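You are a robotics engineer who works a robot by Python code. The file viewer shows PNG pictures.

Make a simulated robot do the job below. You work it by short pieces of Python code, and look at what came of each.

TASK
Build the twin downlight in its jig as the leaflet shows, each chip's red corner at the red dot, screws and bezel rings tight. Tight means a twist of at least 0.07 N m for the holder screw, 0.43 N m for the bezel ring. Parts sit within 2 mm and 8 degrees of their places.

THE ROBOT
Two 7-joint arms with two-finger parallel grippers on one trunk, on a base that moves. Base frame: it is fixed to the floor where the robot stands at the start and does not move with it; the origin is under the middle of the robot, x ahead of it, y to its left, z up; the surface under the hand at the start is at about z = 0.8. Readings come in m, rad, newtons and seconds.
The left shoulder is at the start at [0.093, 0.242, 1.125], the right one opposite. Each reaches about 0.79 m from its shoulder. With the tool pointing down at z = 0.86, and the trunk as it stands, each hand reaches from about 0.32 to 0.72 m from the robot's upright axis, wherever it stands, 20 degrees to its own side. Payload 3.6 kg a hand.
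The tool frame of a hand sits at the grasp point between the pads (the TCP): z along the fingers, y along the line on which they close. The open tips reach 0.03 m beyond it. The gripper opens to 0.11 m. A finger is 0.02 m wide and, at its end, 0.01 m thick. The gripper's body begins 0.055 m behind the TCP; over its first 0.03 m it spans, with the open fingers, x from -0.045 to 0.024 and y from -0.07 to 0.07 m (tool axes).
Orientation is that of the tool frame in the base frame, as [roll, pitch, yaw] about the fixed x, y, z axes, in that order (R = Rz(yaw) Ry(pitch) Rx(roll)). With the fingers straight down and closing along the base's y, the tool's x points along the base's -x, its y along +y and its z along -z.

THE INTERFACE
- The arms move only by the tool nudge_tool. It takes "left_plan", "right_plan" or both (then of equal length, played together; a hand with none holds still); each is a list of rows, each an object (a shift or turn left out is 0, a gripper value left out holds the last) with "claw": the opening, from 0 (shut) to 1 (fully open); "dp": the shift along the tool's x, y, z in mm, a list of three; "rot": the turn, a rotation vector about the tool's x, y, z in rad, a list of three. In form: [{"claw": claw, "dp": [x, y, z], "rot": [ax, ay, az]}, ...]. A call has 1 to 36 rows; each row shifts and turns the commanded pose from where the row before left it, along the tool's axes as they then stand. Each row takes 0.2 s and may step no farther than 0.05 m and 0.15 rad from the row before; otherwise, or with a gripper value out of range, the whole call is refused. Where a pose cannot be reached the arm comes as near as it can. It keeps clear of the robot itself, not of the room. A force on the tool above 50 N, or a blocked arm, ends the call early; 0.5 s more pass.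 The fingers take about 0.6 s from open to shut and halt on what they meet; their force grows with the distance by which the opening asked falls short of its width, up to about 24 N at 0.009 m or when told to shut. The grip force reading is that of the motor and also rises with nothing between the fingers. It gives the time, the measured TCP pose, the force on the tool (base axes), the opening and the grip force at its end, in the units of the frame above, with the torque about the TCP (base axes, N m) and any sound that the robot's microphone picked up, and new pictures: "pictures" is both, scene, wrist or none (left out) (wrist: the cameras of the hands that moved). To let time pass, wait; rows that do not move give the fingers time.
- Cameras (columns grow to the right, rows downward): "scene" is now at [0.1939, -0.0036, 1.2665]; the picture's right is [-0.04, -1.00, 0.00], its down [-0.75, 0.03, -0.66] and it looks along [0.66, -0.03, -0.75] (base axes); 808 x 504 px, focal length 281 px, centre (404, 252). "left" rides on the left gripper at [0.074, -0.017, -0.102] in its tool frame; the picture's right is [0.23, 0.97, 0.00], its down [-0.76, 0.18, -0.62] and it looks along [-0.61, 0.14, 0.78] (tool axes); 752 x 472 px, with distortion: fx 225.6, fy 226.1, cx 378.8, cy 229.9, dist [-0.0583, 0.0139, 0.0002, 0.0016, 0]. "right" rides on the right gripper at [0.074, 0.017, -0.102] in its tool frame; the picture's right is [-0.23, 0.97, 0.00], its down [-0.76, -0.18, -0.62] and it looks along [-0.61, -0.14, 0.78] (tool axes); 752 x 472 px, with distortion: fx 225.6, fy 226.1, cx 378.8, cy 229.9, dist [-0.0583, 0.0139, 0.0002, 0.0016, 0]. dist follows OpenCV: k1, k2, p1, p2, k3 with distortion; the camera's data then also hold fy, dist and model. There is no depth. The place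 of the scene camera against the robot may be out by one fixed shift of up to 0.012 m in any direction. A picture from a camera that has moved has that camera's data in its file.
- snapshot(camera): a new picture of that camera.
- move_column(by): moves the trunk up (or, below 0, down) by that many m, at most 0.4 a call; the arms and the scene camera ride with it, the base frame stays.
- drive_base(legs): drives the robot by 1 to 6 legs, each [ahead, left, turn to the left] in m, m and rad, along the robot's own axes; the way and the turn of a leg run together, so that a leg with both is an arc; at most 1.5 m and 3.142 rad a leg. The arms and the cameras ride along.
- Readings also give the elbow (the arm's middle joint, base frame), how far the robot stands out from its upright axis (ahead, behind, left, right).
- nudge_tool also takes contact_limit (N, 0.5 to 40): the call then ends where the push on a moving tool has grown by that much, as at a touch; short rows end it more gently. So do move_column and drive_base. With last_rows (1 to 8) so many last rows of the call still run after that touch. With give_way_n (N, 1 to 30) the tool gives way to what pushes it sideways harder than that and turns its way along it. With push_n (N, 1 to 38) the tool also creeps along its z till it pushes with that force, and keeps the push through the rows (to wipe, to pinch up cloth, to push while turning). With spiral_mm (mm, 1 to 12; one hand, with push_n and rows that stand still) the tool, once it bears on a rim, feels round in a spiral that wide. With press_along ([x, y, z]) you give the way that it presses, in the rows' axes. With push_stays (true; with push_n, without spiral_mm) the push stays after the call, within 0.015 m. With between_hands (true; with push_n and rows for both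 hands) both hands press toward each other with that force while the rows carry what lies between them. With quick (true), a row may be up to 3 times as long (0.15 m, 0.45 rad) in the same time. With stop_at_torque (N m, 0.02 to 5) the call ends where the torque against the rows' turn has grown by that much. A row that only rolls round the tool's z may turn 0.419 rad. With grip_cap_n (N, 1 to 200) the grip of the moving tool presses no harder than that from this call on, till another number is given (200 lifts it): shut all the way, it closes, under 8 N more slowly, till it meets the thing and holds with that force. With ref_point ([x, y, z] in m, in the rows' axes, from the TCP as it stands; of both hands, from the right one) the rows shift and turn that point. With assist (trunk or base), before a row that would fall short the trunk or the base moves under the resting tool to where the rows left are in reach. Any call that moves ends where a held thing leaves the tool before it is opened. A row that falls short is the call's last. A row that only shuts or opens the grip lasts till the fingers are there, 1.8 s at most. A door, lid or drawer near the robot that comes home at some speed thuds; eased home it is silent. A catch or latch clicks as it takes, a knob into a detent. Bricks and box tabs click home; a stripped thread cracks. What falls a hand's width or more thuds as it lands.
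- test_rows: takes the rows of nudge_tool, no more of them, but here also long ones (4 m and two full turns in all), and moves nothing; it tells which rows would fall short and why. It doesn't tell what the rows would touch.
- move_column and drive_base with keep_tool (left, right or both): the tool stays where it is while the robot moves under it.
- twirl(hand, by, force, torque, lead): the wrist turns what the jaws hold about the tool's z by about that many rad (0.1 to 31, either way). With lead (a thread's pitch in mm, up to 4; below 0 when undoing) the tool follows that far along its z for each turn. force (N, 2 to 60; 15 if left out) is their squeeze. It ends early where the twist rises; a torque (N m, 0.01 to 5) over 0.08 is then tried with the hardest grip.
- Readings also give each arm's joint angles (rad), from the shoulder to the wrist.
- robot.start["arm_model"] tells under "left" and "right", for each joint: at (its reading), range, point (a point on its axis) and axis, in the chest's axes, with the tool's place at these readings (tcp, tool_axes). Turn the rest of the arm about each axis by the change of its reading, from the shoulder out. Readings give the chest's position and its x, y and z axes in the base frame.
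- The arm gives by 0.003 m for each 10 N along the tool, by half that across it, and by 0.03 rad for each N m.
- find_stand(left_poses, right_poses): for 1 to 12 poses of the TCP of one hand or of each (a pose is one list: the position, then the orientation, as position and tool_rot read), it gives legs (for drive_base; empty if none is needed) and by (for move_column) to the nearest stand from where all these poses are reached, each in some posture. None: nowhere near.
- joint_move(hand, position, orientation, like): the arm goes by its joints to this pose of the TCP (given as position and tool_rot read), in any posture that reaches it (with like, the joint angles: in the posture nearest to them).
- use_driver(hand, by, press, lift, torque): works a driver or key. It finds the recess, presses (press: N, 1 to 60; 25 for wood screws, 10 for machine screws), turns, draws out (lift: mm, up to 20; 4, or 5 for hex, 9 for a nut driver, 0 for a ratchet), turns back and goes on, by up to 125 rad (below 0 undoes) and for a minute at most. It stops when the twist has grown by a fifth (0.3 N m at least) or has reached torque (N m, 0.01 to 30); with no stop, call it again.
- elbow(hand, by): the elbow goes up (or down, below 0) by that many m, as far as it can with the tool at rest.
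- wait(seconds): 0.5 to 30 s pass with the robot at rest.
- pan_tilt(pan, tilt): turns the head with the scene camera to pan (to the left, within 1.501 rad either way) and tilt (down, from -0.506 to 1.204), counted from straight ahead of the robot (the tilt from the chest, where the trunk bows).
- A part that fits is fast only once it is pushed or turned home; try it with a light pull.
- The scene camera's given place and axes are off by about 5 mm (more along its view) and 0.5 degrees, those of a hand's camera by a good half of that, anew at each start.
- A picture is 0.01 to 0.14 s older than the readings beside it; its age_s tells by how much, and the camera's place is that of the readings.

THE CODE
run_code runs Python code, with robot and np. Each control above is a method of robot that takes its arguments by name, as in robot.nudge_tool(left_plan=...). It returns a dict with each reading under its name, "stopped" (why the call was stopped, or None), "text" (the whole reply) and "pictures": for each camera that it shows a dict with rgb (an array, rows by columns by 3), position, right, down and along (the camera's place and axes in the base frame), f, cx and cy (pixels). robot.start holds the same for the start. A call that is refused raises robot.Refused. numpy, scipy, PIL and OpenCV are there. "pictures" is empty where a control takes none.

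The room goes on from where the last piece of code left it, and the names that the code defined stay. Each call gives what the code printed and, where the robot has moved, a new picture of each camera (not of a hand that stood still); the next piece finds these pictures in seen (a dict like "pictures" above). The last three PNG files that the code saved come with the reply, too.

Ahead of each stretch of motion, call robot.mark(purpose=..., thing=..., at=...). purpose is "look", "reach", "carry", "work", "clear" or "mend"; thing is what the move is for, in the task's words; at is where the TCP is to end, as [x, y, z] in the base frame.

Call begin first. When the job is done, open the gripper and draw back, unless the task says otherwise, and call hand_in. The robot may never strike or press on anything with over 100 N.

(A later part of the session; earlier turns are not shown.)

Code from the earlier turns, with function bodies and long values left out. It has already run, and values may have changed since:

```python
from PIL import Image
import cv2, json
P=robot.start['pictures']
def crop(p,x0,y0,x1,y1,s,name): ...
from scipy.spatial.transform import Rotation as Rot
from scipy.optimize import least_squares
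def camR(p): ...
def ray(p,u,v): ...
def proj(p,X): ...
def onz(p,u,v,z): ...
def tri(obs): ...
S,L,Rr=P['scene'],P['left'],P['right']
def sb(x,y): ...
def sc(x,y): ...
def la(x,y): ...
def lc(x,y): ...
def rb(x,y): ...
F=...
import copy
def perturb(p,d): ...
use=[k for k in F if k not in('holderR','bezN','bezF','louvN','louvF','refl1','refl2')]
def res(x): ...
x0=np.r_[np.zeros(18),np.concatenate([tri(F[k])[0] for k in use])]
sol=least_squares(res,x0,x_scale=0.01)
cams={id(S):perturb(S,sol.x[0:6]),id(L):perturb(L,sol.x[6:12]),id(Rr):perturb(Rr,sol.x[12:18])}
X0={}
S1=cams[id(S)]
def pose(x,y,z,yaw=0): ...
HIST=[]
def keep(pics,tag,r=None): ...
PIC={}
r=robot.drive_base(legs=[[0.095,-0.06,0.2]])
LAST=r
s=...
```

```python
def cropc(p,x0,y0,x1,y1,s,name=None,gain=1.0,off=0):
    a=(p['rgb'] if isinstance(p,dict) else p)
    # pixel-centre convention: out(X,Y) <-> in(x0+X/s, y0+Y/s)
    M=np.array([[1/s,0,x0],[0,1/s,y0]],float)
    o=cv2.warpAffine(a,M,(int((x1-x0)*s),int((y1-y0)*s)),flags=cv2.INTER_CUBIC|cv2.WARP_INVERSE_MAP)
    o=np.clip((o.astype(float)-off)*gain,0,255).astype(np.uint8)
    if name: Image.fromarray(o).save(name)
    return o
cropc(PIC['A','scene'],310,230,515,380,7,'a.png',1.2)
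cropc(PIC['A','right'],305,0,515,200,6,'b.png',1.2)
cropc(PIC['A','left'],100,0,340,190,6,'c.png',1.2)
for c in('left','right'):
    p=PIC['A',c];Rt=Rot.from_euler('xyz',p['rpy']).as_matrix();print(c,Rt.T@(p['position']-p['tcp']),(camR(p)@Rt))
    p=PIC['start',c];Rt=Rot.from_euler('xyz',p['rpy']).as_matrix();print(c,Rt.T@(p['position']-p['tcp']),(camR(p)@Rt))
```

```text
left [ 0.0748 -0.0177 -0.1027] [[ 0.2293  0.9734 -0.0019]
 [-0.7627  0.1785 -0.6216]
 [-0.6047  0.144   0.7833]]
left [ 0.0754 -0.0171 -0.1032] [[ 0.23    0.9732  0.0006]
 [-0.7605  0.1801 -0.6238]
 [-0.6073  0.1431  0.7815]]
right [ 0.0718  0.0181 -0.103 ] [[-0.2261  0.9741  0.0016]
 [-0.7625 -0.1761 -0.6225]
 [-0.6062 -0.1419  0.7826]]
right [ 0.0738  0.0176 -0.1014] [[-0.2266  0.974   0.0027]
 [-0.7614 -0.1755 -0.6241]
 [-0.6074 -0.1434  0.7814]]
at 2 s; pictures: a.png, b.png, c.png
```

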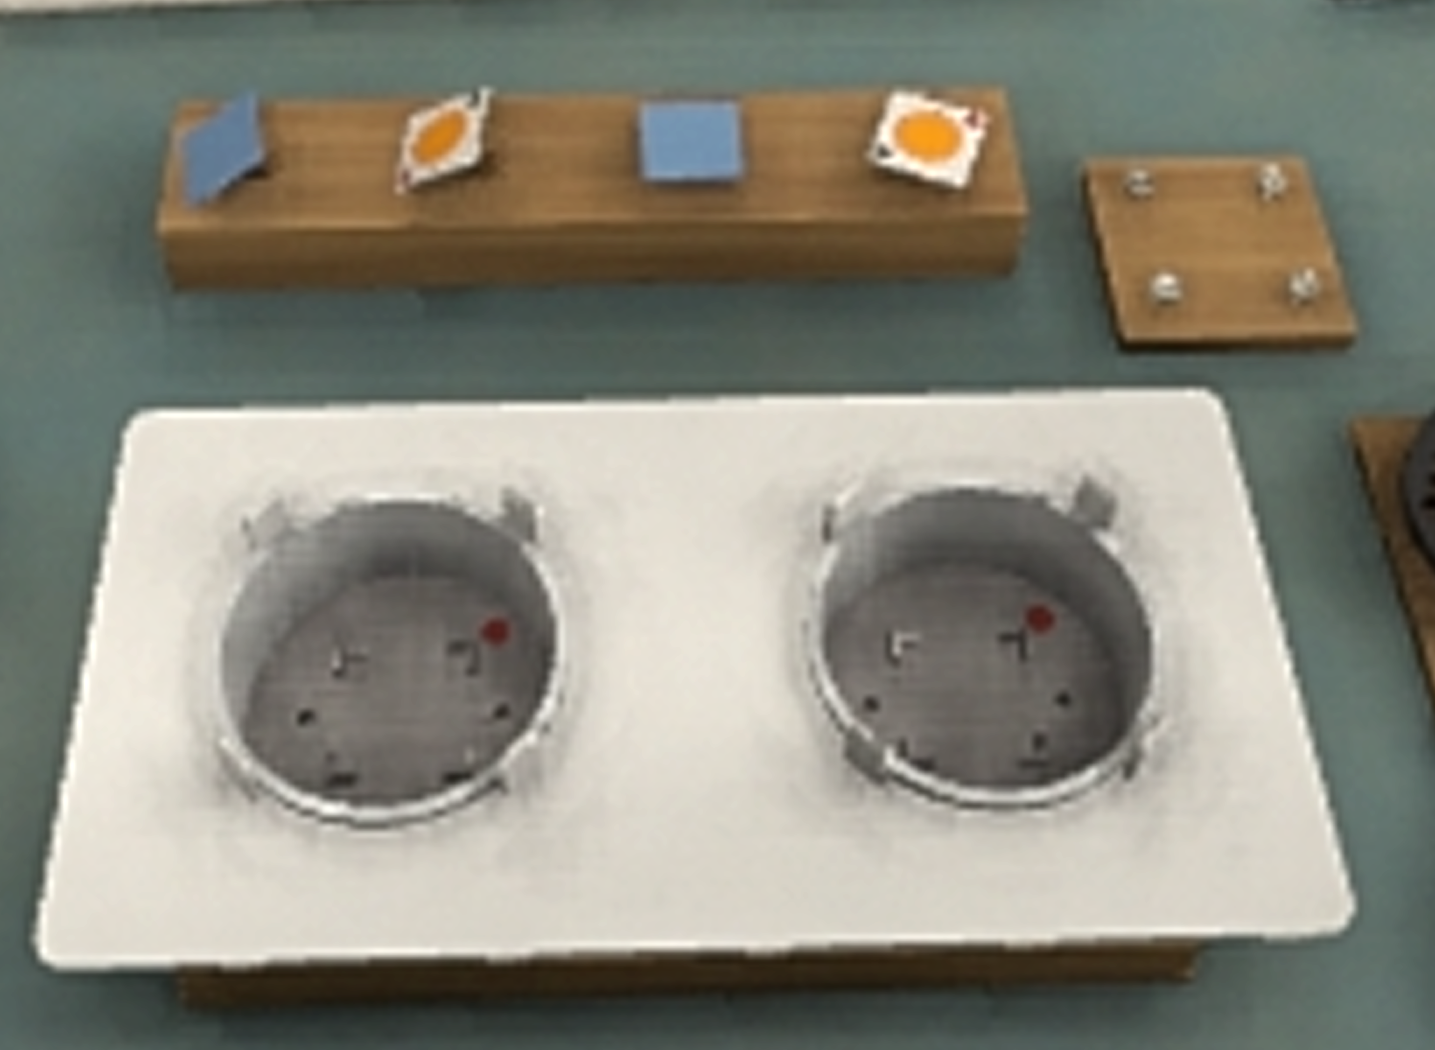

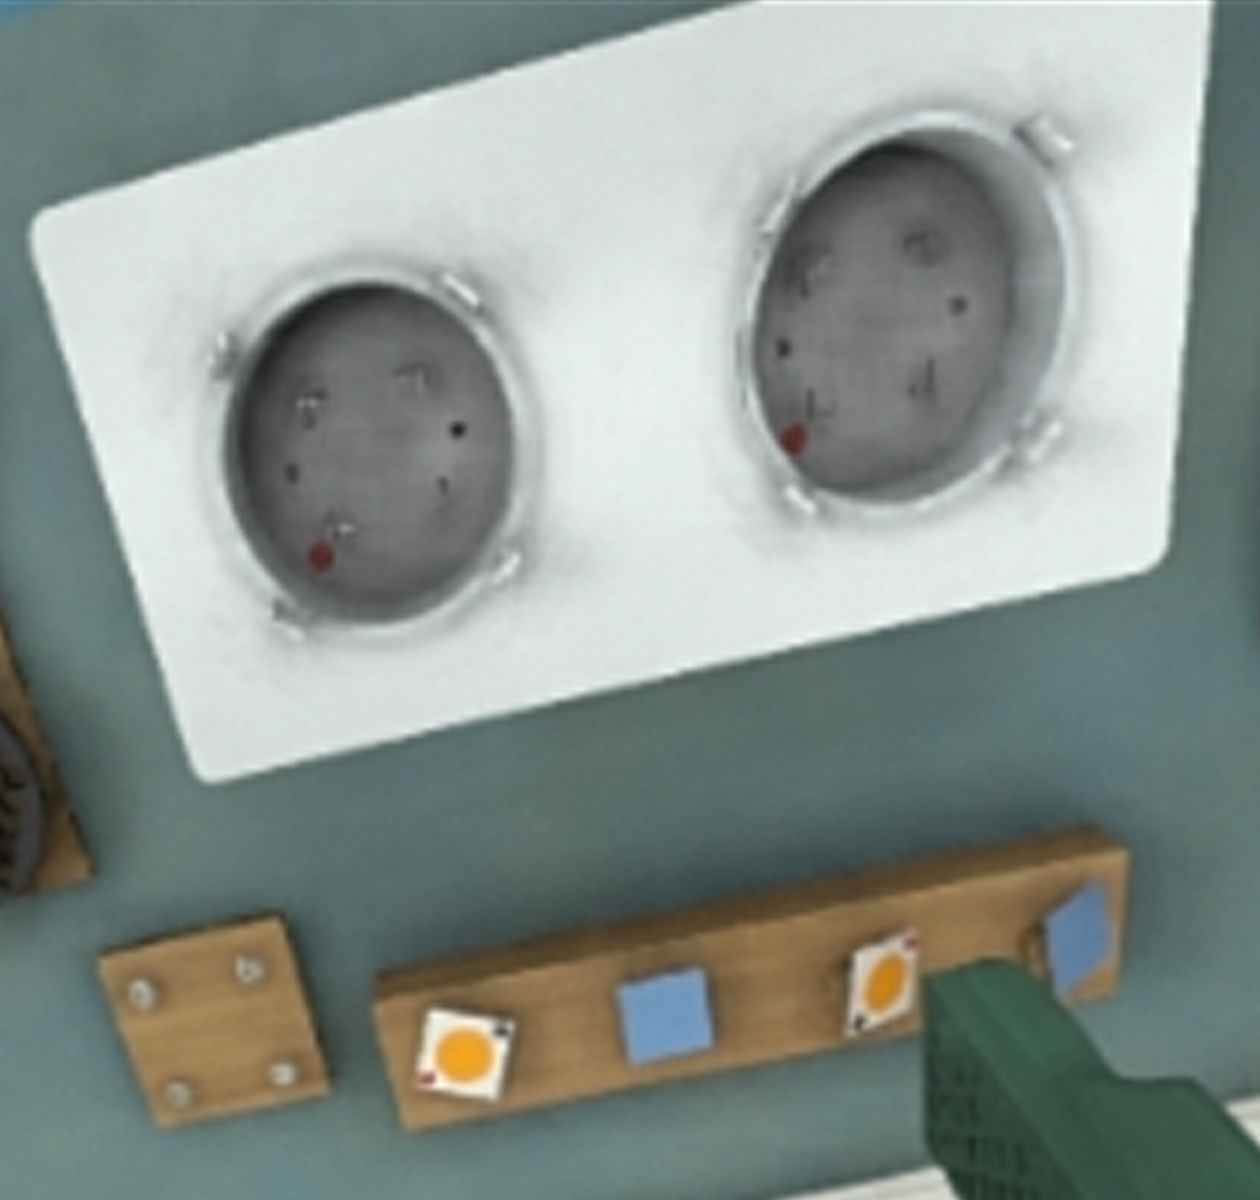

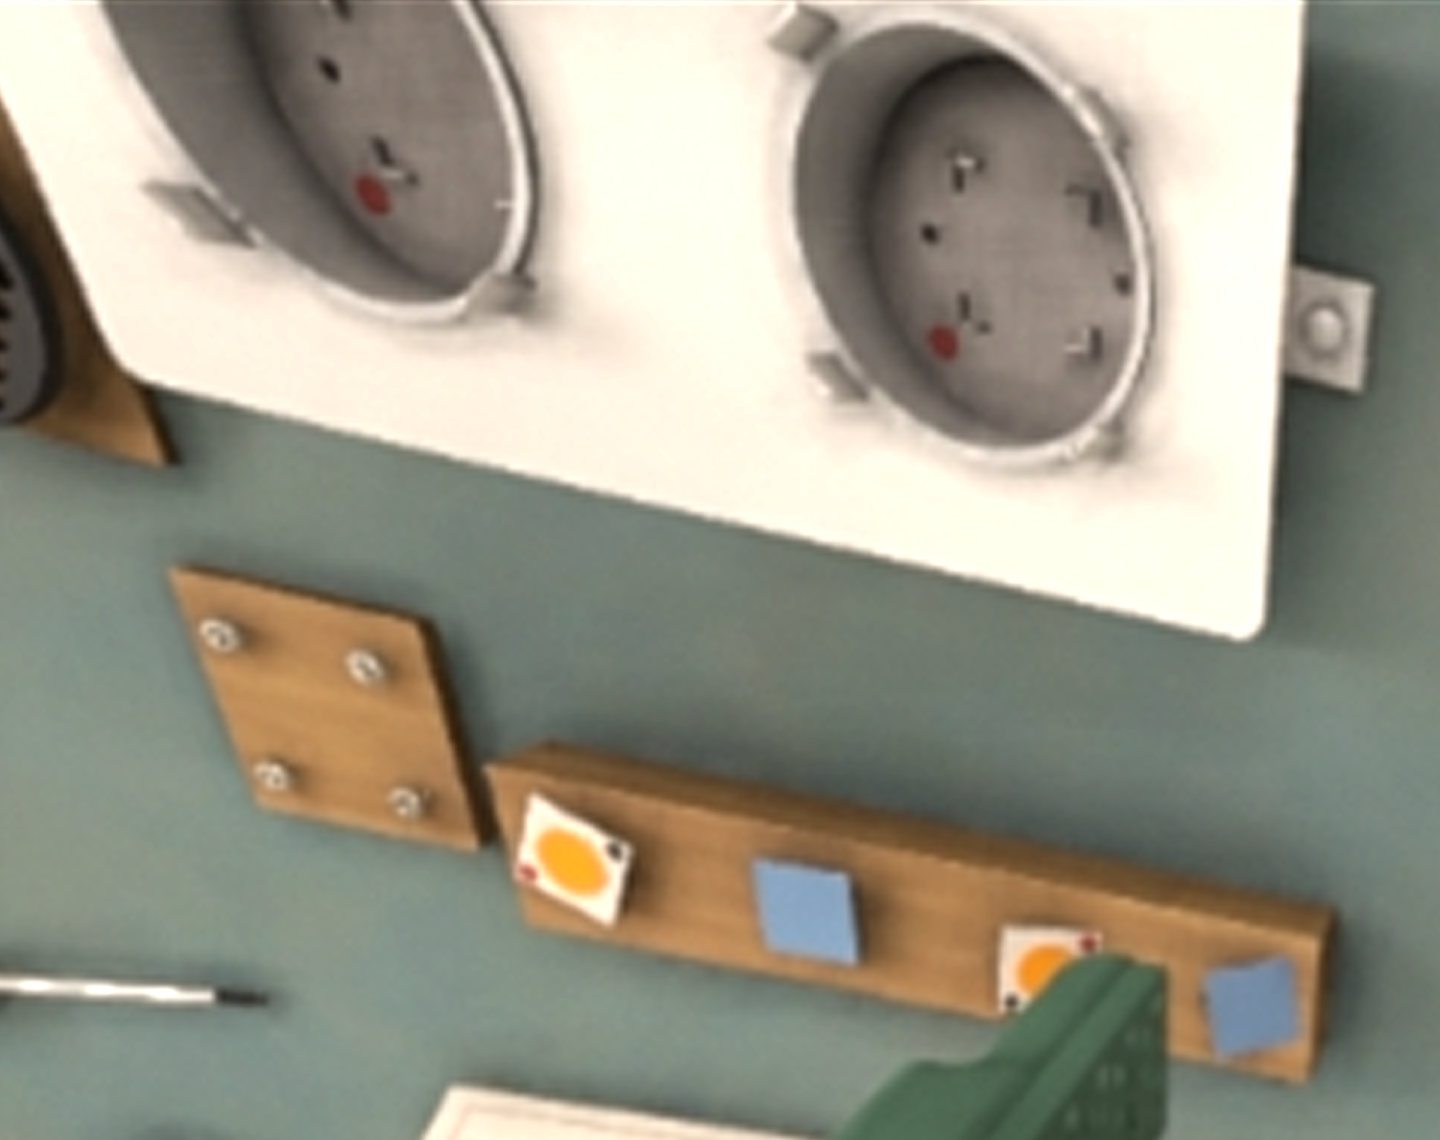

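```python
def relpose(a,b): return camR(a)@(b['position']-a['position']),Rot.from_matrix(camR(a)@camR(b).T).as_rotvec()
for t in('start','A'):
    print(relpose(PIC[t,'left'],PIC[t,'right']),relpose(PIC[t,'scene'],PIC[t,'right']))
print(PIC['A','left']['position'],PIC['A','right']['position'],seen['left']['position'],seen['right']['position'])
def tile(ims,name,cols=3):
    h=max(i.shape[0] for i in ims);w=max(i.shape[1] for i in ims);rows=(len(ims)+cols-1)//cols
    o=np.zeros((rows*h,cols*w,3),np.uint8)
    for n,i in enumerate(ims): o[n//cols*h:n//cols*h+i.shape[0],n%cols*w:n%cols*w+i.shape[1]]=i
    Image.fromarray(o).save(name)
def zoomat(p,X,half=16,s=14,gain=1.15):
    u,v=np.round(proj(p,X)[0]).astype(int);o=cropc(p,u-half,v-half,u+half,v+half,s,gain=gain);print(p['tag'],p['cam'],'origin',u-half,v-half);return o
for k,n in(('padL','a.png'),('chipL','b.png')):
    tile([zoomat(PIC[t,c],X0[k]) for t in('start','A') for c in('scene','left','right')],n)
```

```text
(array([-0.2492, -0.0304, -0.0646]), array([ 0.0035, -0.2869,  0.3576])) (array([ 0.0556, -0.1296,  0.1121]), array([-0.1808, -0.0722, -2.9934]))
(array([-0.2502, -0.0303, -0.0657]), array([ 0.0018, -0.2891,  0.3585])) (array([ 0.056 , -0.1302,  0.1118]), array([-0.1833, -0.0743, -2.9926]))
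[0.4243 0.2119 1.2358] [ 0.4712 -0.0422  1.2681] [0.4243 0.2119 1.2358] [ 0.4712 -0.0422  1.2681]
start scene origin 303 217
start left origin 321 188
start right origin 497 166
A scene origin 328 241
A left origin 292 152
A right origin 470 140
start scene origin 332 212
start left origin 291 188
start right origin 467 177
A scene origin 360 239
A left origin 258 146
A right origin 437 148
at 2 s; pictures: a.png, b.png
```

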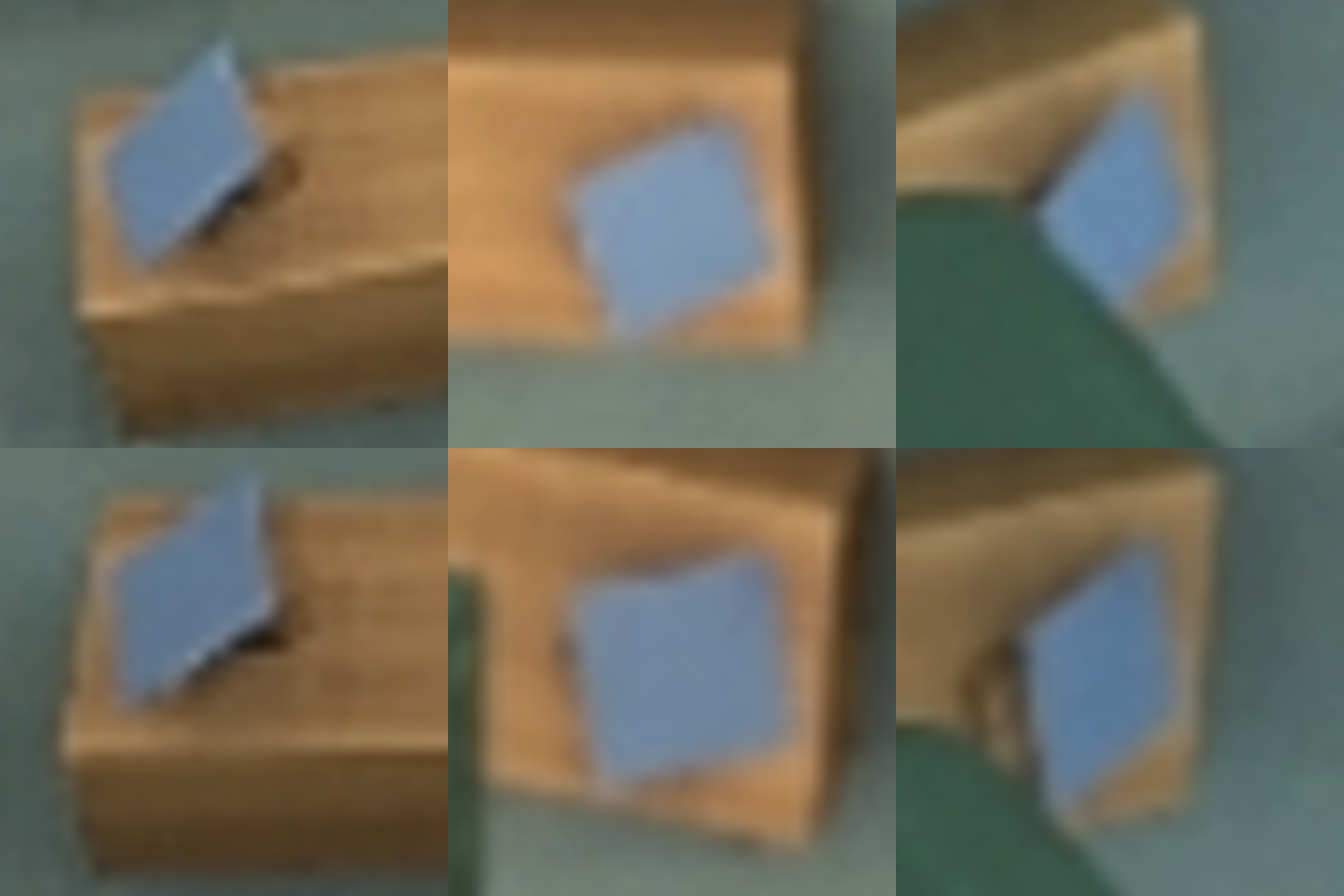

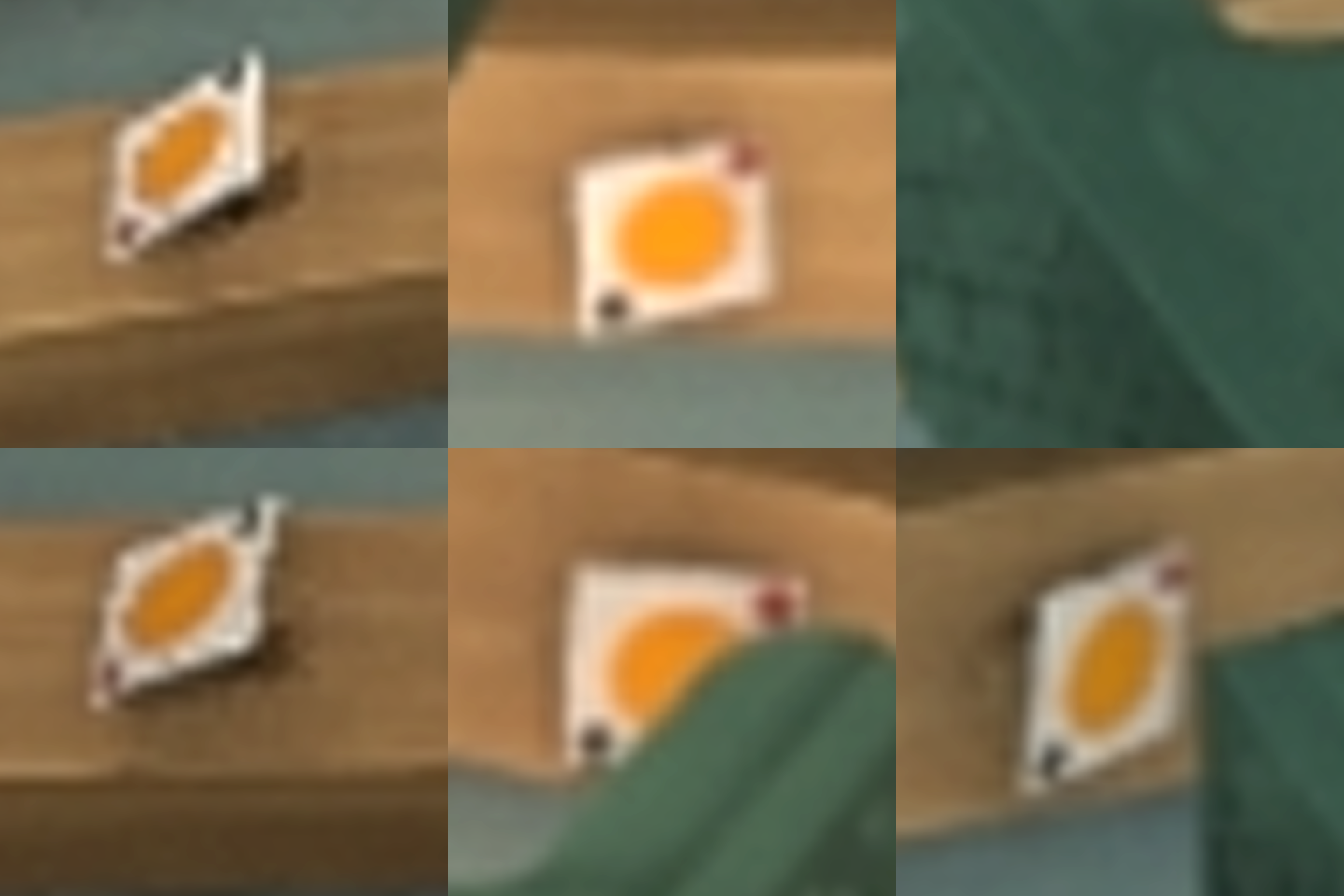

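```python
OBS={}  # name -> list of (key,u,v)
def ob(n,key,u,v): OBS.setdefault(n,[]).append((key,u,v))
kS,kL,kR=('start','scene'),('start','left'),('start','right')
aS,aL,aR=('A','scene'),('A','left'),('A','right')
km={id(S):kS,id(L):kL,id(Rr):kR}
for k in use:
    if k in('board NL','board NR','board FR'): continue
    for p,u,v in F[k]: ob(k,km[id(p)],u,v)
def A_s(n,x,y): ob(n,aS,310+x/7,230+y/7)
def A_r(n,x,y): ob(n,aR,305+x/6,0+y/6)
def A_l(n,x,y): ob(n,aL,100+x/6,0+y/6)
A_s('reddotL',496,631);A_r('reddotL',794,439);A_l('reddotL',944,343)
A_s('reddotR',1040,619);A_r('reddotR',321,556);A_l('reddotR',373,196)
A_s('hLL',306,717);A_r('hLL',958,305);A_l('hLL',1122,283)
A_s('hLR',502,711);A_r('hLR',783,348);A_l('hLR',931,233)
A_s('hRL',871,704);A_r('hRL',458,430)
A_s('hRR',1063,699);A_r('hRR',293,471);A_l('hRR',329,68)
A_s('chipR',927,138);A_r('chipR',465,1054);A_l('chipR',573,861)
A_s('padR',691,142);A_r('padR',666,1016);A_l('padR',806,911)
A_s('chipL',443,139);A_r('chipL',883,982)
A_s('padL',224,150);A_r('padL',1077,937);A_l('padL',1252,1006)
A_s('scr1',1139,183);A_r('scr1',283,1074);A_l('scr1',406,802)
A_s('scr2',1272,180);A_r('scr2',179,1093);A_l('scr2',272,774)
A_s('scr3',1166,289);A_r('scr3',249,969);A_l('scr3',364,667)
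A_s('scr4',1305,286);A_r('scr4',142,993);A_l('scr4',220,635)
A_l('drvtip',268,999);ob('drvtip',aS,230+1212/4.5-.5,30+898/4.5-.5)
def tl(n,key,org,X,Y): ob(n,key,org[0]+(X%448)/14,org[1]+(Y%448)/14)
# padL corners: a near-left, b far-left, c far-right, d near-right
for key,org,pts in[(kS,(303,217),[(145,272),(100,165),(226,33),(275,150)]),(kL,(321,188),[(728,110),(780,262),(622,345),(565,193)]),
   (aS,(328,241),[(122,716),(108,575),(255,470),(277,605)]),(aL,(292,152),[(768,548),(795,740),(600,795),(570,598)]),(aR,(470,140),[(1150,530),(1182,700),(1050,815),(1025,635)])]:
    for n,q in zip('abcd',pts): tl('padL'+n,key,org,*q)
for key,org,pts in[(kS,(332,212),[(104,265),(118,125),(258,48),(258,183)]),(kL,(291,188),[(765,133),(773,290),(583,340),(575,167)]),
   (aS,(360,239),[(92,710),(120,548),(280,495),(256,645)]),(aR,(437,148),[(1190,535),(1178,725),(1025,795),(1040,600)])]:
    for n,q in zip('abcd',pts): tl('chipL'+n,key,org,*q)
for n,s_,r_,l_ in[('padRa',(641,182),(702,968),(849,870)),('padRb',(640,103),(713,1046),(859,965)),('padRc',(737,102),(630,1064),(764,949)),('padRd',(744,181),(617,985),(753,858)),
                  ('chipRa',(866,161),(516,1019),(634,848)),('chipRb',(892,91),(499,1101),(613,926)),('chipRc',(989,113),(415,1089),(514,876)),('chipRd',(967,189),(431,1006),(536,794))]:
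    A_s(n,*s_);A_r(n,*r_);A_l(n,*l_)
def corr(p,m,d):
    # m: mount correction in camera axes, d: picture noise in base axes
    Rc=camR(p).T;R2=Rot.from_rotvec(d[3:]).as_matrix()@Rc@Rot.from_rotvec(m[3:]).as_matrix()
    q={k:v for k,v in p.items()};q['position']=p['position']+Rc@m[:3]+d[:3]
    q['right'],q['down'],q['along']=R2.T;return q
MOUNT={c:np.zeros(6) for c in('scene','left','right')};NOISE={};PT={}
def cam(key): return corr(PIC[key],MOUNT[key[1]],NOISE.get(key,np.zeros(6)))
SIG={}
def BA(names=None,extra=None,verbose=True):
    names=[n for n in (names or OBS) if len(OBS[n])>=2]
    keys=sorted({k for n in names for k,_,_ in OBS[n]});ki={k:i for i,k in enumerate(keys)};cs=['scene','left','right']
    per={k:[(i,u,v,SIG.get(n,0.4)) for i,n in enumerate(names) for kk,u,v in OBS[n] if kk==k] for k in keys}
    per={k:np.array(v) for k,v in per.items()}
    n0=18+6*len(keys)
    def res(x):
        X=x[n0:].reshape(-1,3);r=[]
        for k in keys:
            c=corr(PIC[k],x[6*cs.index(k[1]):][:6],x[18+6*ki[k]:][:6]);a=per[k]
            r.append(((proj(c,X[a[:,0].astype(int)])-a[:,1:3])/a[:,3:4]).ravel())
        r.append(x[:18]/np.r_[[.008]*3,[.007]*3,[.002]*3,[.004]*3,[.002]*3,[.004]*3])
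        r.append((x[18:n0].reshape(-1,6)/np.r_[[.0006]*3,[.0012]*3]).ravel())
        if extra: r.append(extra({c:x[6*i:6*i+6] for i,c in enumerate(cs)},dict(zip(names,X))))
        return np.concatenate(r)
    x0=np.concatenate([MOUNT[c] for c in cs]+[NOISE.get(k,np.zeros(6)) for k in keys]+[tri([(cam(k),u,v) for k,u,v in OBS[n]])[0] for n in names])
    s=least_squares(res,x0,x_scale=0.003,loss='soft_l1',f_scale=2.)
    for i,c in enumerate(cs): MOUNT[c]=s.x[6*i:6*i+6]
    for k in keys: NOISE[k]=s.x[18+6*ki[k]:][:6]
    for n,X in zip(names,s.x[n0:].reshape(-1,3)): PT[n]=X
    if verbose:
        print('rms',np.sqrt(np.mean(s.fun**2)),MOUNT)
    return s
BA()
for n in PT: print(n,PT[n],np.round(max(np.abs(proj(cam(k),PT[n])[0]-[u,v]).max() for k,u,v in OBS[n]),1))
def sq(n):
    C=np.array([PT[n+c] for c in'abcd']);e1=(C[1]+C[2]-C[0]-C[3])/2;e2=(C[0]+C[1]-C[2]-C[3])/2;nn=np.cross(e1,e2);nn/=np.linalg.norm(nn)
    print(n,C.mean(0),'e1',e1*1e3,np.linalg.norm(e1),'e2',e2*1e3,np.linalg.norm(e2),'n',nn,np.degrees(np.arccos(nn[2])))
for n in('padL','chipL','padR','chipR'): sq(n)
```

```text
rms 0.48942144654614506 {'scene': array([ 0.0029,  0.0105, -0.0046,  0.0013,  0.0071, -0.0066]), 'left': array([ 0.0003,  0.0014, -0.0012,  0.0017, -0.0028,  0.0017]), 'right': array([ 0.0003, -0.0003,  0.0019, -0.0008,  0.0034,  0.0004])}
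reddotL [0.496  0.0508 0.8388] 0.4
reddotR [ 0.5212 -0.0762  0.838 ] 0.3
plate FL [0.5214 0.1444 0.8693] 0.2
plate NL [0.3961 0.1198 0.8686] 0.5
plate NR [ 0.4469 -0.1371  0.8664] 0.2
plate FR [ 0.5736 -0.1127  0.8677] 0.7
chipL [0.6493 0.1007 0.8346] 0.2
chipR [ 0.6714 -0.0385  0.8373] 0.1
padL [0.6345 0.1622 0.8347] 0.2
padR [0.6588 0.0291 0.8367] 0.4
holderL [0.5916 0.3333 0.8071] 0.3
scr1 [ 0.69   -0.105   0.8094] 0.6
scr2 [ 0.6973 -0.1444  0.81  ] 0.3
scr3 [ 0.6508 -0.1131  0.8088] 0.3
scr4 [ 0.6583 -0.1521  0.8094] 0.3
drvtip [ 0.7931 -0.1675  0.8008] 0.4
glassN [0.3776 0.3337 0.814 ] 0.3
glassF [0.4843 0.3541 0.8148] 0.2
hLL [0.4675 0.0887 0.8395] 0.1
hLR [0.4761 0.0452 0.8393] 0.2
hRL [ 0.4926 -0.0383  0.8385] 0.1
hRR [ 0.5012 -0.0822  0.8377] 0.3
padLa [0.6169 0.1679 0.8271] 0.4
padLb [0.6417 0.1789 0.8273] 0.2
padLc [0.6527 0.1575 0.8424] 0.5
padLd [0.6269 0.1469 0.8426] 0.6
chipLa [0.6336 0.112  0.8264] 0.6
chipLb [0.6608 0.1141 0.8301] 0.5
chipLc [0.6655 0.0896 0.8427] 0.4
chipLd [0.6371 0.0874 0.8405] 0.4
padRa [0.6419 0.04   0.836 ] 0.7
padRb [0.6701 0.0459 0.8376] 0.2
padRc [0.6762 0.0179 0.8376] 0.1
padRd [0.6491 0.0121 0.8346] 0.3
chipRa [ 0.6599 -0.0214  0.8365] 0.2
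chipRb [ 0.6883 -0.027   0.8377] 0.4
chipRc [ 0.6839 -0.0558  0.8375] 0.1
chipRd [ 0.6559 -0.0502  0.8342] 0.5
padL [0.6346 0.1628 0.8349] e1 [25.3066 10.7979 -0.0316] 0.027513974197979522 e2 [-10.5401  21.1751 -15.2979] 0.028169222248374474 n [-0.2125  0.5005  0.8392] 32.94064771206463
chipL [0.6492 0.1008 0.8349] e1 [27.7769  2.141   2.9529] 0.028015361531903562 e2 [ -4.1422  24.5675 -13.3156] 0.02824935625260833 n [-0.1288  0.4557  0.8808] 28.262984126293695
padR [0.6593 0.029  0.8365] e1 [27.6379  5.839   2.2801] 0.0283398476059102 e2 [-6.649  27.9974  0.6565] 0.02878358588752552 n [-0.0736 -0.0408  0.9965] 4.827224310015864
chipR [ 0.672  -0.0386  0.8365] e1 [28.1538 -5.5817  2.2276] 0.02878808906305978 e2 [ 4.2083 28.8329  1.2327] 0.029164450948848182 n [-0.0848 -0.0302  0.9959] 5.164125611003841
at 2 s; pictures: none, as the robot has not moved
```

```python
from scipy.spatial.transform import Slerp
from scipy.interpolate import PchipInterpolator
def Rz(a): return Rot.from_rotvec([0,0,a]).as_matrix()
def Rdown(yawdeg): return Rz(np.radians(yawdeg))@np.diag([-1.,1,-1])
def unit(v): v=np.array(v,float);return v/np.linalg.norm(v)
def Rzy(z,y):
    z=unit(z);y=unit(np.array(y)-z*np.dot(y,z));return np.c_[np.cross(y,z),y,z]
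def meas(r,h): return np.array(r[h+'_position']),Rot.from_euler('xyz',r[h+'_tool_rot']).as_matrix()
MOFF={'left':np.array([.074,-.017,-.102]),'right':np.array([.074,.017,-.102])}
CMD={}
for h in('left','right'):
    p,R=meas(LAST,h);CMD[h]=[(p+PIC['A',h]['position']-R@MOFF[h])/2,Rdown(np.degrees(0.2035))]
CLAW={'left':0.11,'right':0.11}
def curve(T0,Ts,n=None,step=0.04,rstep=0.14,ease=True):
    P_=np.array([T0[0]]+[t[0] for t in Ts]);Rs=Rot.from_matrix(np.array([T0[1]]+[t[1] for t in Ts]))
    d=np.array([max(np.linalg.norm(P_[i+1]-P_[i])/step,(Rs[i].inv()*Rs[i+1]).magnitude()/rstep,1e-3) for i in range(len(Ts))])
    s=np.r_[0,np.cumsum(d)];f=PchipInterpolator(s,P_) if len(Ts)>1 else (lambda t:P_[0]+np.outer(t/s[-1],P_[1]-P_[0]))
    sl=Slerp(s,Rs);m=n or max(1,int(np.ceil(s[-1]+(0.8 if ease and s[-1]>1.5 else 0))))
    while True:
        w=np.ones(m)
        if ease and m>=3: w[0]=0.65;w[-1]=0.5
        t=np.clip(np.cumsum(w)/w.sum()*s[-1],0,s[-1]);out=list(zip(f(t),sl(t).as_matrix()))
        pp=[T0]+out
        if all(np.linalg.norm(pp[i+1][0]-pp[i][0])<0.0495 and Rot.from_matrix(pp[i][1].T@pp[i+1][1]).magnitude()<0.149 for i in range(m)): return out
        m+=1
def torows(T0,poses,claws=None):
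    rows=[];p,R=T0
    for i,(q,Q) in enumerate(poses):
        row={'dp':[float(x) for x in R.T@(q-p)*1e3],'rot':[float(x) for x in Rot.from_matrix(R.T@Q).as_rotvec()]}
        if claws is not None and claws[i] is not None: row['claw']=float(np.clip(claws[i]/0.11,0,1))
        rows.append(row);p,R=q,Q
    return rows
def brief(r,hands):
    print('t',r['time'],'stopped:',r['stopped'])
    for h in hands:
        p,R=meas(r,h);print(h,'pos',p,'err mm',np.round((p-CMD[h][0])*1e3,1),'rot err',np.round(Rot.from_matrix(R@CMD[h][1].T).as_rotvec(),4),'F',r[h+'_contact_force'],'T',r[h+'_wrist_torque'],'w',r[h+'_gripper_width'],'g',r[h+'_grip_force'],'q',r[h+'_joint angles'])
    for l in r['text'].split('\n'):
        if not l.startswith(('time','left_','right_','trunk travel','robot x','stands out','chest ','head pan')): print('  >',l)
LOG=[]
def play(tag=None,show=True,**kw):
    """left=(poses,claws), right=(poses,claws)"""
    global LAST
    hands=[h for h in('left','right') if h in kw];pl={h:kw.pop(h) for h in hands};n=max(len(v[0]) for v in pl.values());args={}
    for h,(poses,claws) in pl.items():
        rows=torows(CMD[h],poses,claws);rows+=[{'dp':[0,0,0]} for _ in range(n-len(rows))];args[h+'_plan']=rows
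    r=robot.nudge_tool(**args,**kw);LAST=r
    for h,(poses,claws) in pl.items():
        CMD[h]=[np.array(poses[-1][0]),np.array(poses[-1][1])]
        if claws is not None and any(c is not None for c in claws): CLAW[h]=[c for c in claws if c is not None][-1]
    if show: brief(r,hands)
    LOG.append((tag,copy.deepcopy(CMD),r))
    if r['stopped'] or kw.get('push_n') or kw.get('give_way_n'):
        for h in hands:
            p,R=meas(r,h);CMD[h]=[p,R if r['stopped'] and np.linalg.norm(Rot.from_matrix(R@CMD[h][1].T).as_rotvec())>0.02 else CMD[h][1]]
        print('!! CMD resynced')
    if tag: snap(tag)
    return r
def snap(tag,cams=('scene','left','right')):
    for c in cams:
        keep(robot.snapshot(camera=c)['pictures'],tag,LAST)
        if c!='scene': PIC[tag,c]['cmd']=copy.deepcopy(CMD[c])
def mv(h,Ts,w=None,n=None,wfrom=0,wto=1,**kw):
    poses=curve(CMD[h],Ts,n=n,**kw);m=len(poses)
    if w is None: return poses,None
    f=np.clip((np.arange(1,m+1)/m-wfrom)/(wto-wfrom),0,1);cl=[];last=CLAW[h]
    for x in f:
        c=CLAW[h]+(w-CLAW[h])*x
        if abs(c-last)>1e-9 and (x>=1 or (abs(c-last)>=0.004 and abs(w-c)>=0.004)): cl.append(c);last=c
        else: cl.append(None)
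    return poses,cl
def test(h,Ts,T0=None):
    rows=torows(CMD[h],Ts);return robot.test_rows(**{h+'_plan':rows})['text']
# arm model
AM=robot.start['arm_model']
def fk(h,q,r=None,all=False):
    r=r or LAST;m=AM[h];R=np.eye(3);t=np.zeros(3);pts=[]
    for i in range(7):
        a=np.array(m['axis'][i]);p=np.array(m['point'][i]);pts.append(R@p+t)
        Ri=Rot.from_rotvec(unit(a)*(q[i]-m['at'][i])).as_matrix();t=t+R@(p-Ri@p);R=R@Ri
    C=np.array(r['chest axes']).T;c=np.array(r['chest position'])
    o=(c+C@(R@np.array(m['tcp'])+t),C@R@np.array(m['tool_axes']).T)
    return (o,np.array(pts)@C.T+c) if all else o
def ik(h,T,q0,r=None):
    lo,hi=np.array(AM[h]['range']).T
    def f(q):
        p,R=fk(h,q,r);return np.r_[(p-T[0])*10,Rot.from_matrix(R@T[1].T).as_rotvec()*2,0.01*(q-q0)]
    s=least_squares(f,np.clip(q0,lo+.021,hi-.021),bounds=(lo+.02,hi-.02));return s.x,np.linalg.norm(s.fun[:6])
def iktrack(h,Ts,q=None,T0=None):
    q=np.array(LAST[h+'_joint angles'] if q is None else q);T0=T0 or CMD[h]
    for T in Ts:
        e=0
        for t in curve(T0,[T],step=.045,ease=False): q,ee=ik(h,t,q);e=max(e,ee)
        print(np.round(T[0],3),np.round(q,2),'err',round(e,3),'elbow',np.round(fk(h,q,all=True)[1][3],3));T0=T
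    return q
nPL=unit([-0.2125,0.5005,0.8392]);ePL=unit([25.3,10.8,0]);nCL=unit([-0.1288,0.4557,0.8808]);eCL=unit([27.8,2.14,2.95])
wL=np.array([.4718,.067,.839]);wR=np.array([.4969,-.0602,.838])
for sg in(1,-1):
    Ts=[(PT['padL']+0.03*nPL,Rzy(-nPL,sg*ePL)),(wL+[0,0,.03],Rdown(11.2-90*sg)),(PT['chipL']+0.03*nCL,Rzy(-nCL,sg*eCL)),(wL+[0.08,0,.1],Rdown(11.2)),(wL+[0,0,.03],Rdown(11.2+90*sg))]
    print(sg);iktrack('left',Ts);print(test('left',Ts[:2]))
iktrack('right',[(np.array([.545,-.035,.94]),Rdown(12)),(PT['padR']+[0,0,.03],Rdown(12)),(wR+[0,0,.03],Rdown(11.2))])
```

```text
1
[0.628 0.177 0.86 ] [ 1.28  0.67 -1.18  1.6   1.88 -1.36 -0.21] err 0.0 elbow [0.34  0.421 1.011]
[0.472 0.067 0.869] [ 1.63  0.38 -1.64  2.05  1.97 -1.84  0.69] err 0.0 elbow [0.418 0.351 1.078]
[0.645 0.114 0.861] [ 1.35  0.46 -1.23  1.46  1.88 -1.49 -0.4 ] err 0.0 elbow [0.386 0.37  1.013]
[0.552 0.067 0.939] [ 1.91  0.29 -1.71  1.75  2.21 -1.75  1.97] err 0.0 elbow [0.431 0.328 1.161]
[0.472 0.067 0.869] [ 2.52 -0.18 -2.55  2.04  2.47 -0.51  2.98] err 0.035 elbow [0.394 0.182 1.313]
every row is in reach
-1
[0.628 0.177 0.86 ] [ 1.76  0.69 -1.88  1.6   2.13 -0.88  2.72] err 0.0 elbow [0.363 0.429 1.112]
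[0.472 0.067 0.869] [ 2.52 -0.18 -2.55  2.04  2.47 -0.51  2.98] err 0.051 elbow [0.394 0.182 1.313]
[0.645 0.114 0.861] [ 1.98  0.36 -2.22  1.46  2.47 -0.75  2.28] err 0.0 elbow [0.418 0.352 1.168]
[0.552 0.067 0.939] [ 2.22  0.19 -2.08  1.75  2.34 -1.31  1.71] err 0.0 elbow [0.419 0.296 1.246]
[0.472 0.067 0.869] [ 1.93  0.31 -1.94  2.05  1.96 -1.44  0.55] err 0.0 elbow [0.428 0.335 1.16 ]
every row is in reach
[ 0.545 -0.035  0.94 ] [ 1.99  0.46 -1.79  1.96 -1.94  1.65 -2.17] err 0.0 elbow [ 0.547 -0.32   1.181]
[0.659 0.029 0.867] [ 1.81  0.17 -1.86  1.28 -1.92  1.56 -2.52] err 0.0 elbow [ 0.554 -0.231  1.127]
[ 0.497 -0.06   0.868] [ 1.84  0.5  -1.88  2.16 -2.14  1.56 -1.94] err 0.0 elbow [ 0.549 -0.334  1.135]
at 2 s; pictures: scene
```

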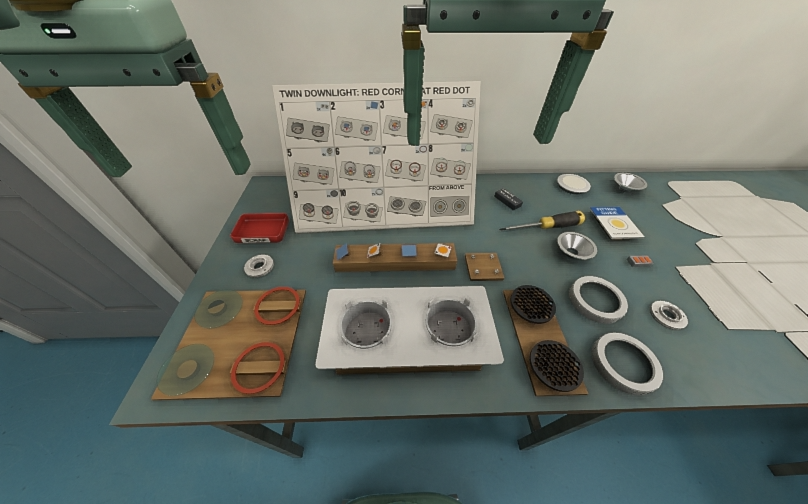

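```python
robot.mark(purpose='reach',thing='thermal pads',at=[0.659,0.029,0.866])
RPL=Rzy(-nPL,ePL)
TL=[(PT['padL']+0.13*nPL,RPL)]
TR=[(np.array([.548,-.033,.94]),Rdown(12))]
a=mv('left',TL,w=0.044);b=mv('right',TR,w=0.044,n=len(a[0]))
print(len(a[0]))
r=play('p1',left=a,right=b)
cropc(PIC['p1','right'],230,0,640,230,3.5,'a.png',1.1)
cropc(PIC['p1','left'],200,60,520,280,4,'b.png',1.0)
```

```text
12
t 5.7 stopped: None
left pos [0.6075 0.2258 0.9423] err mm [ 0.6 -1.5 -1.5] rot err [-0.0012  0.0027 -0.0002] F [-0.5, 0.1, 0.6] T [-0.03, -0.02, 0.03] w 0.0443 g 0.0 q [1.381, 0.82, -1.087, 1.709, 2.096, -1.55, -0.129]
right pos [ 0.545  -0.0334  0.9416] err mm [-3.  -0.4  1.6] rot err [-0.0022  0.0026  0.0002] F [-0.4, 0.0, 1.0] T [-0.03, -0.01, 0.01] w 0.0441 g 0.1 q [2.004, 0.452, -1.799, 1.96, -1.922, 1.651, -2.173]
  > left joints allow a turn about the tool's z of: [3.142, -3.316]
  > right joints allow a turn about the tool's z of: [5.76, -0.873]
at 6 s; pictures: scene, right, left, a.png, b.png
```

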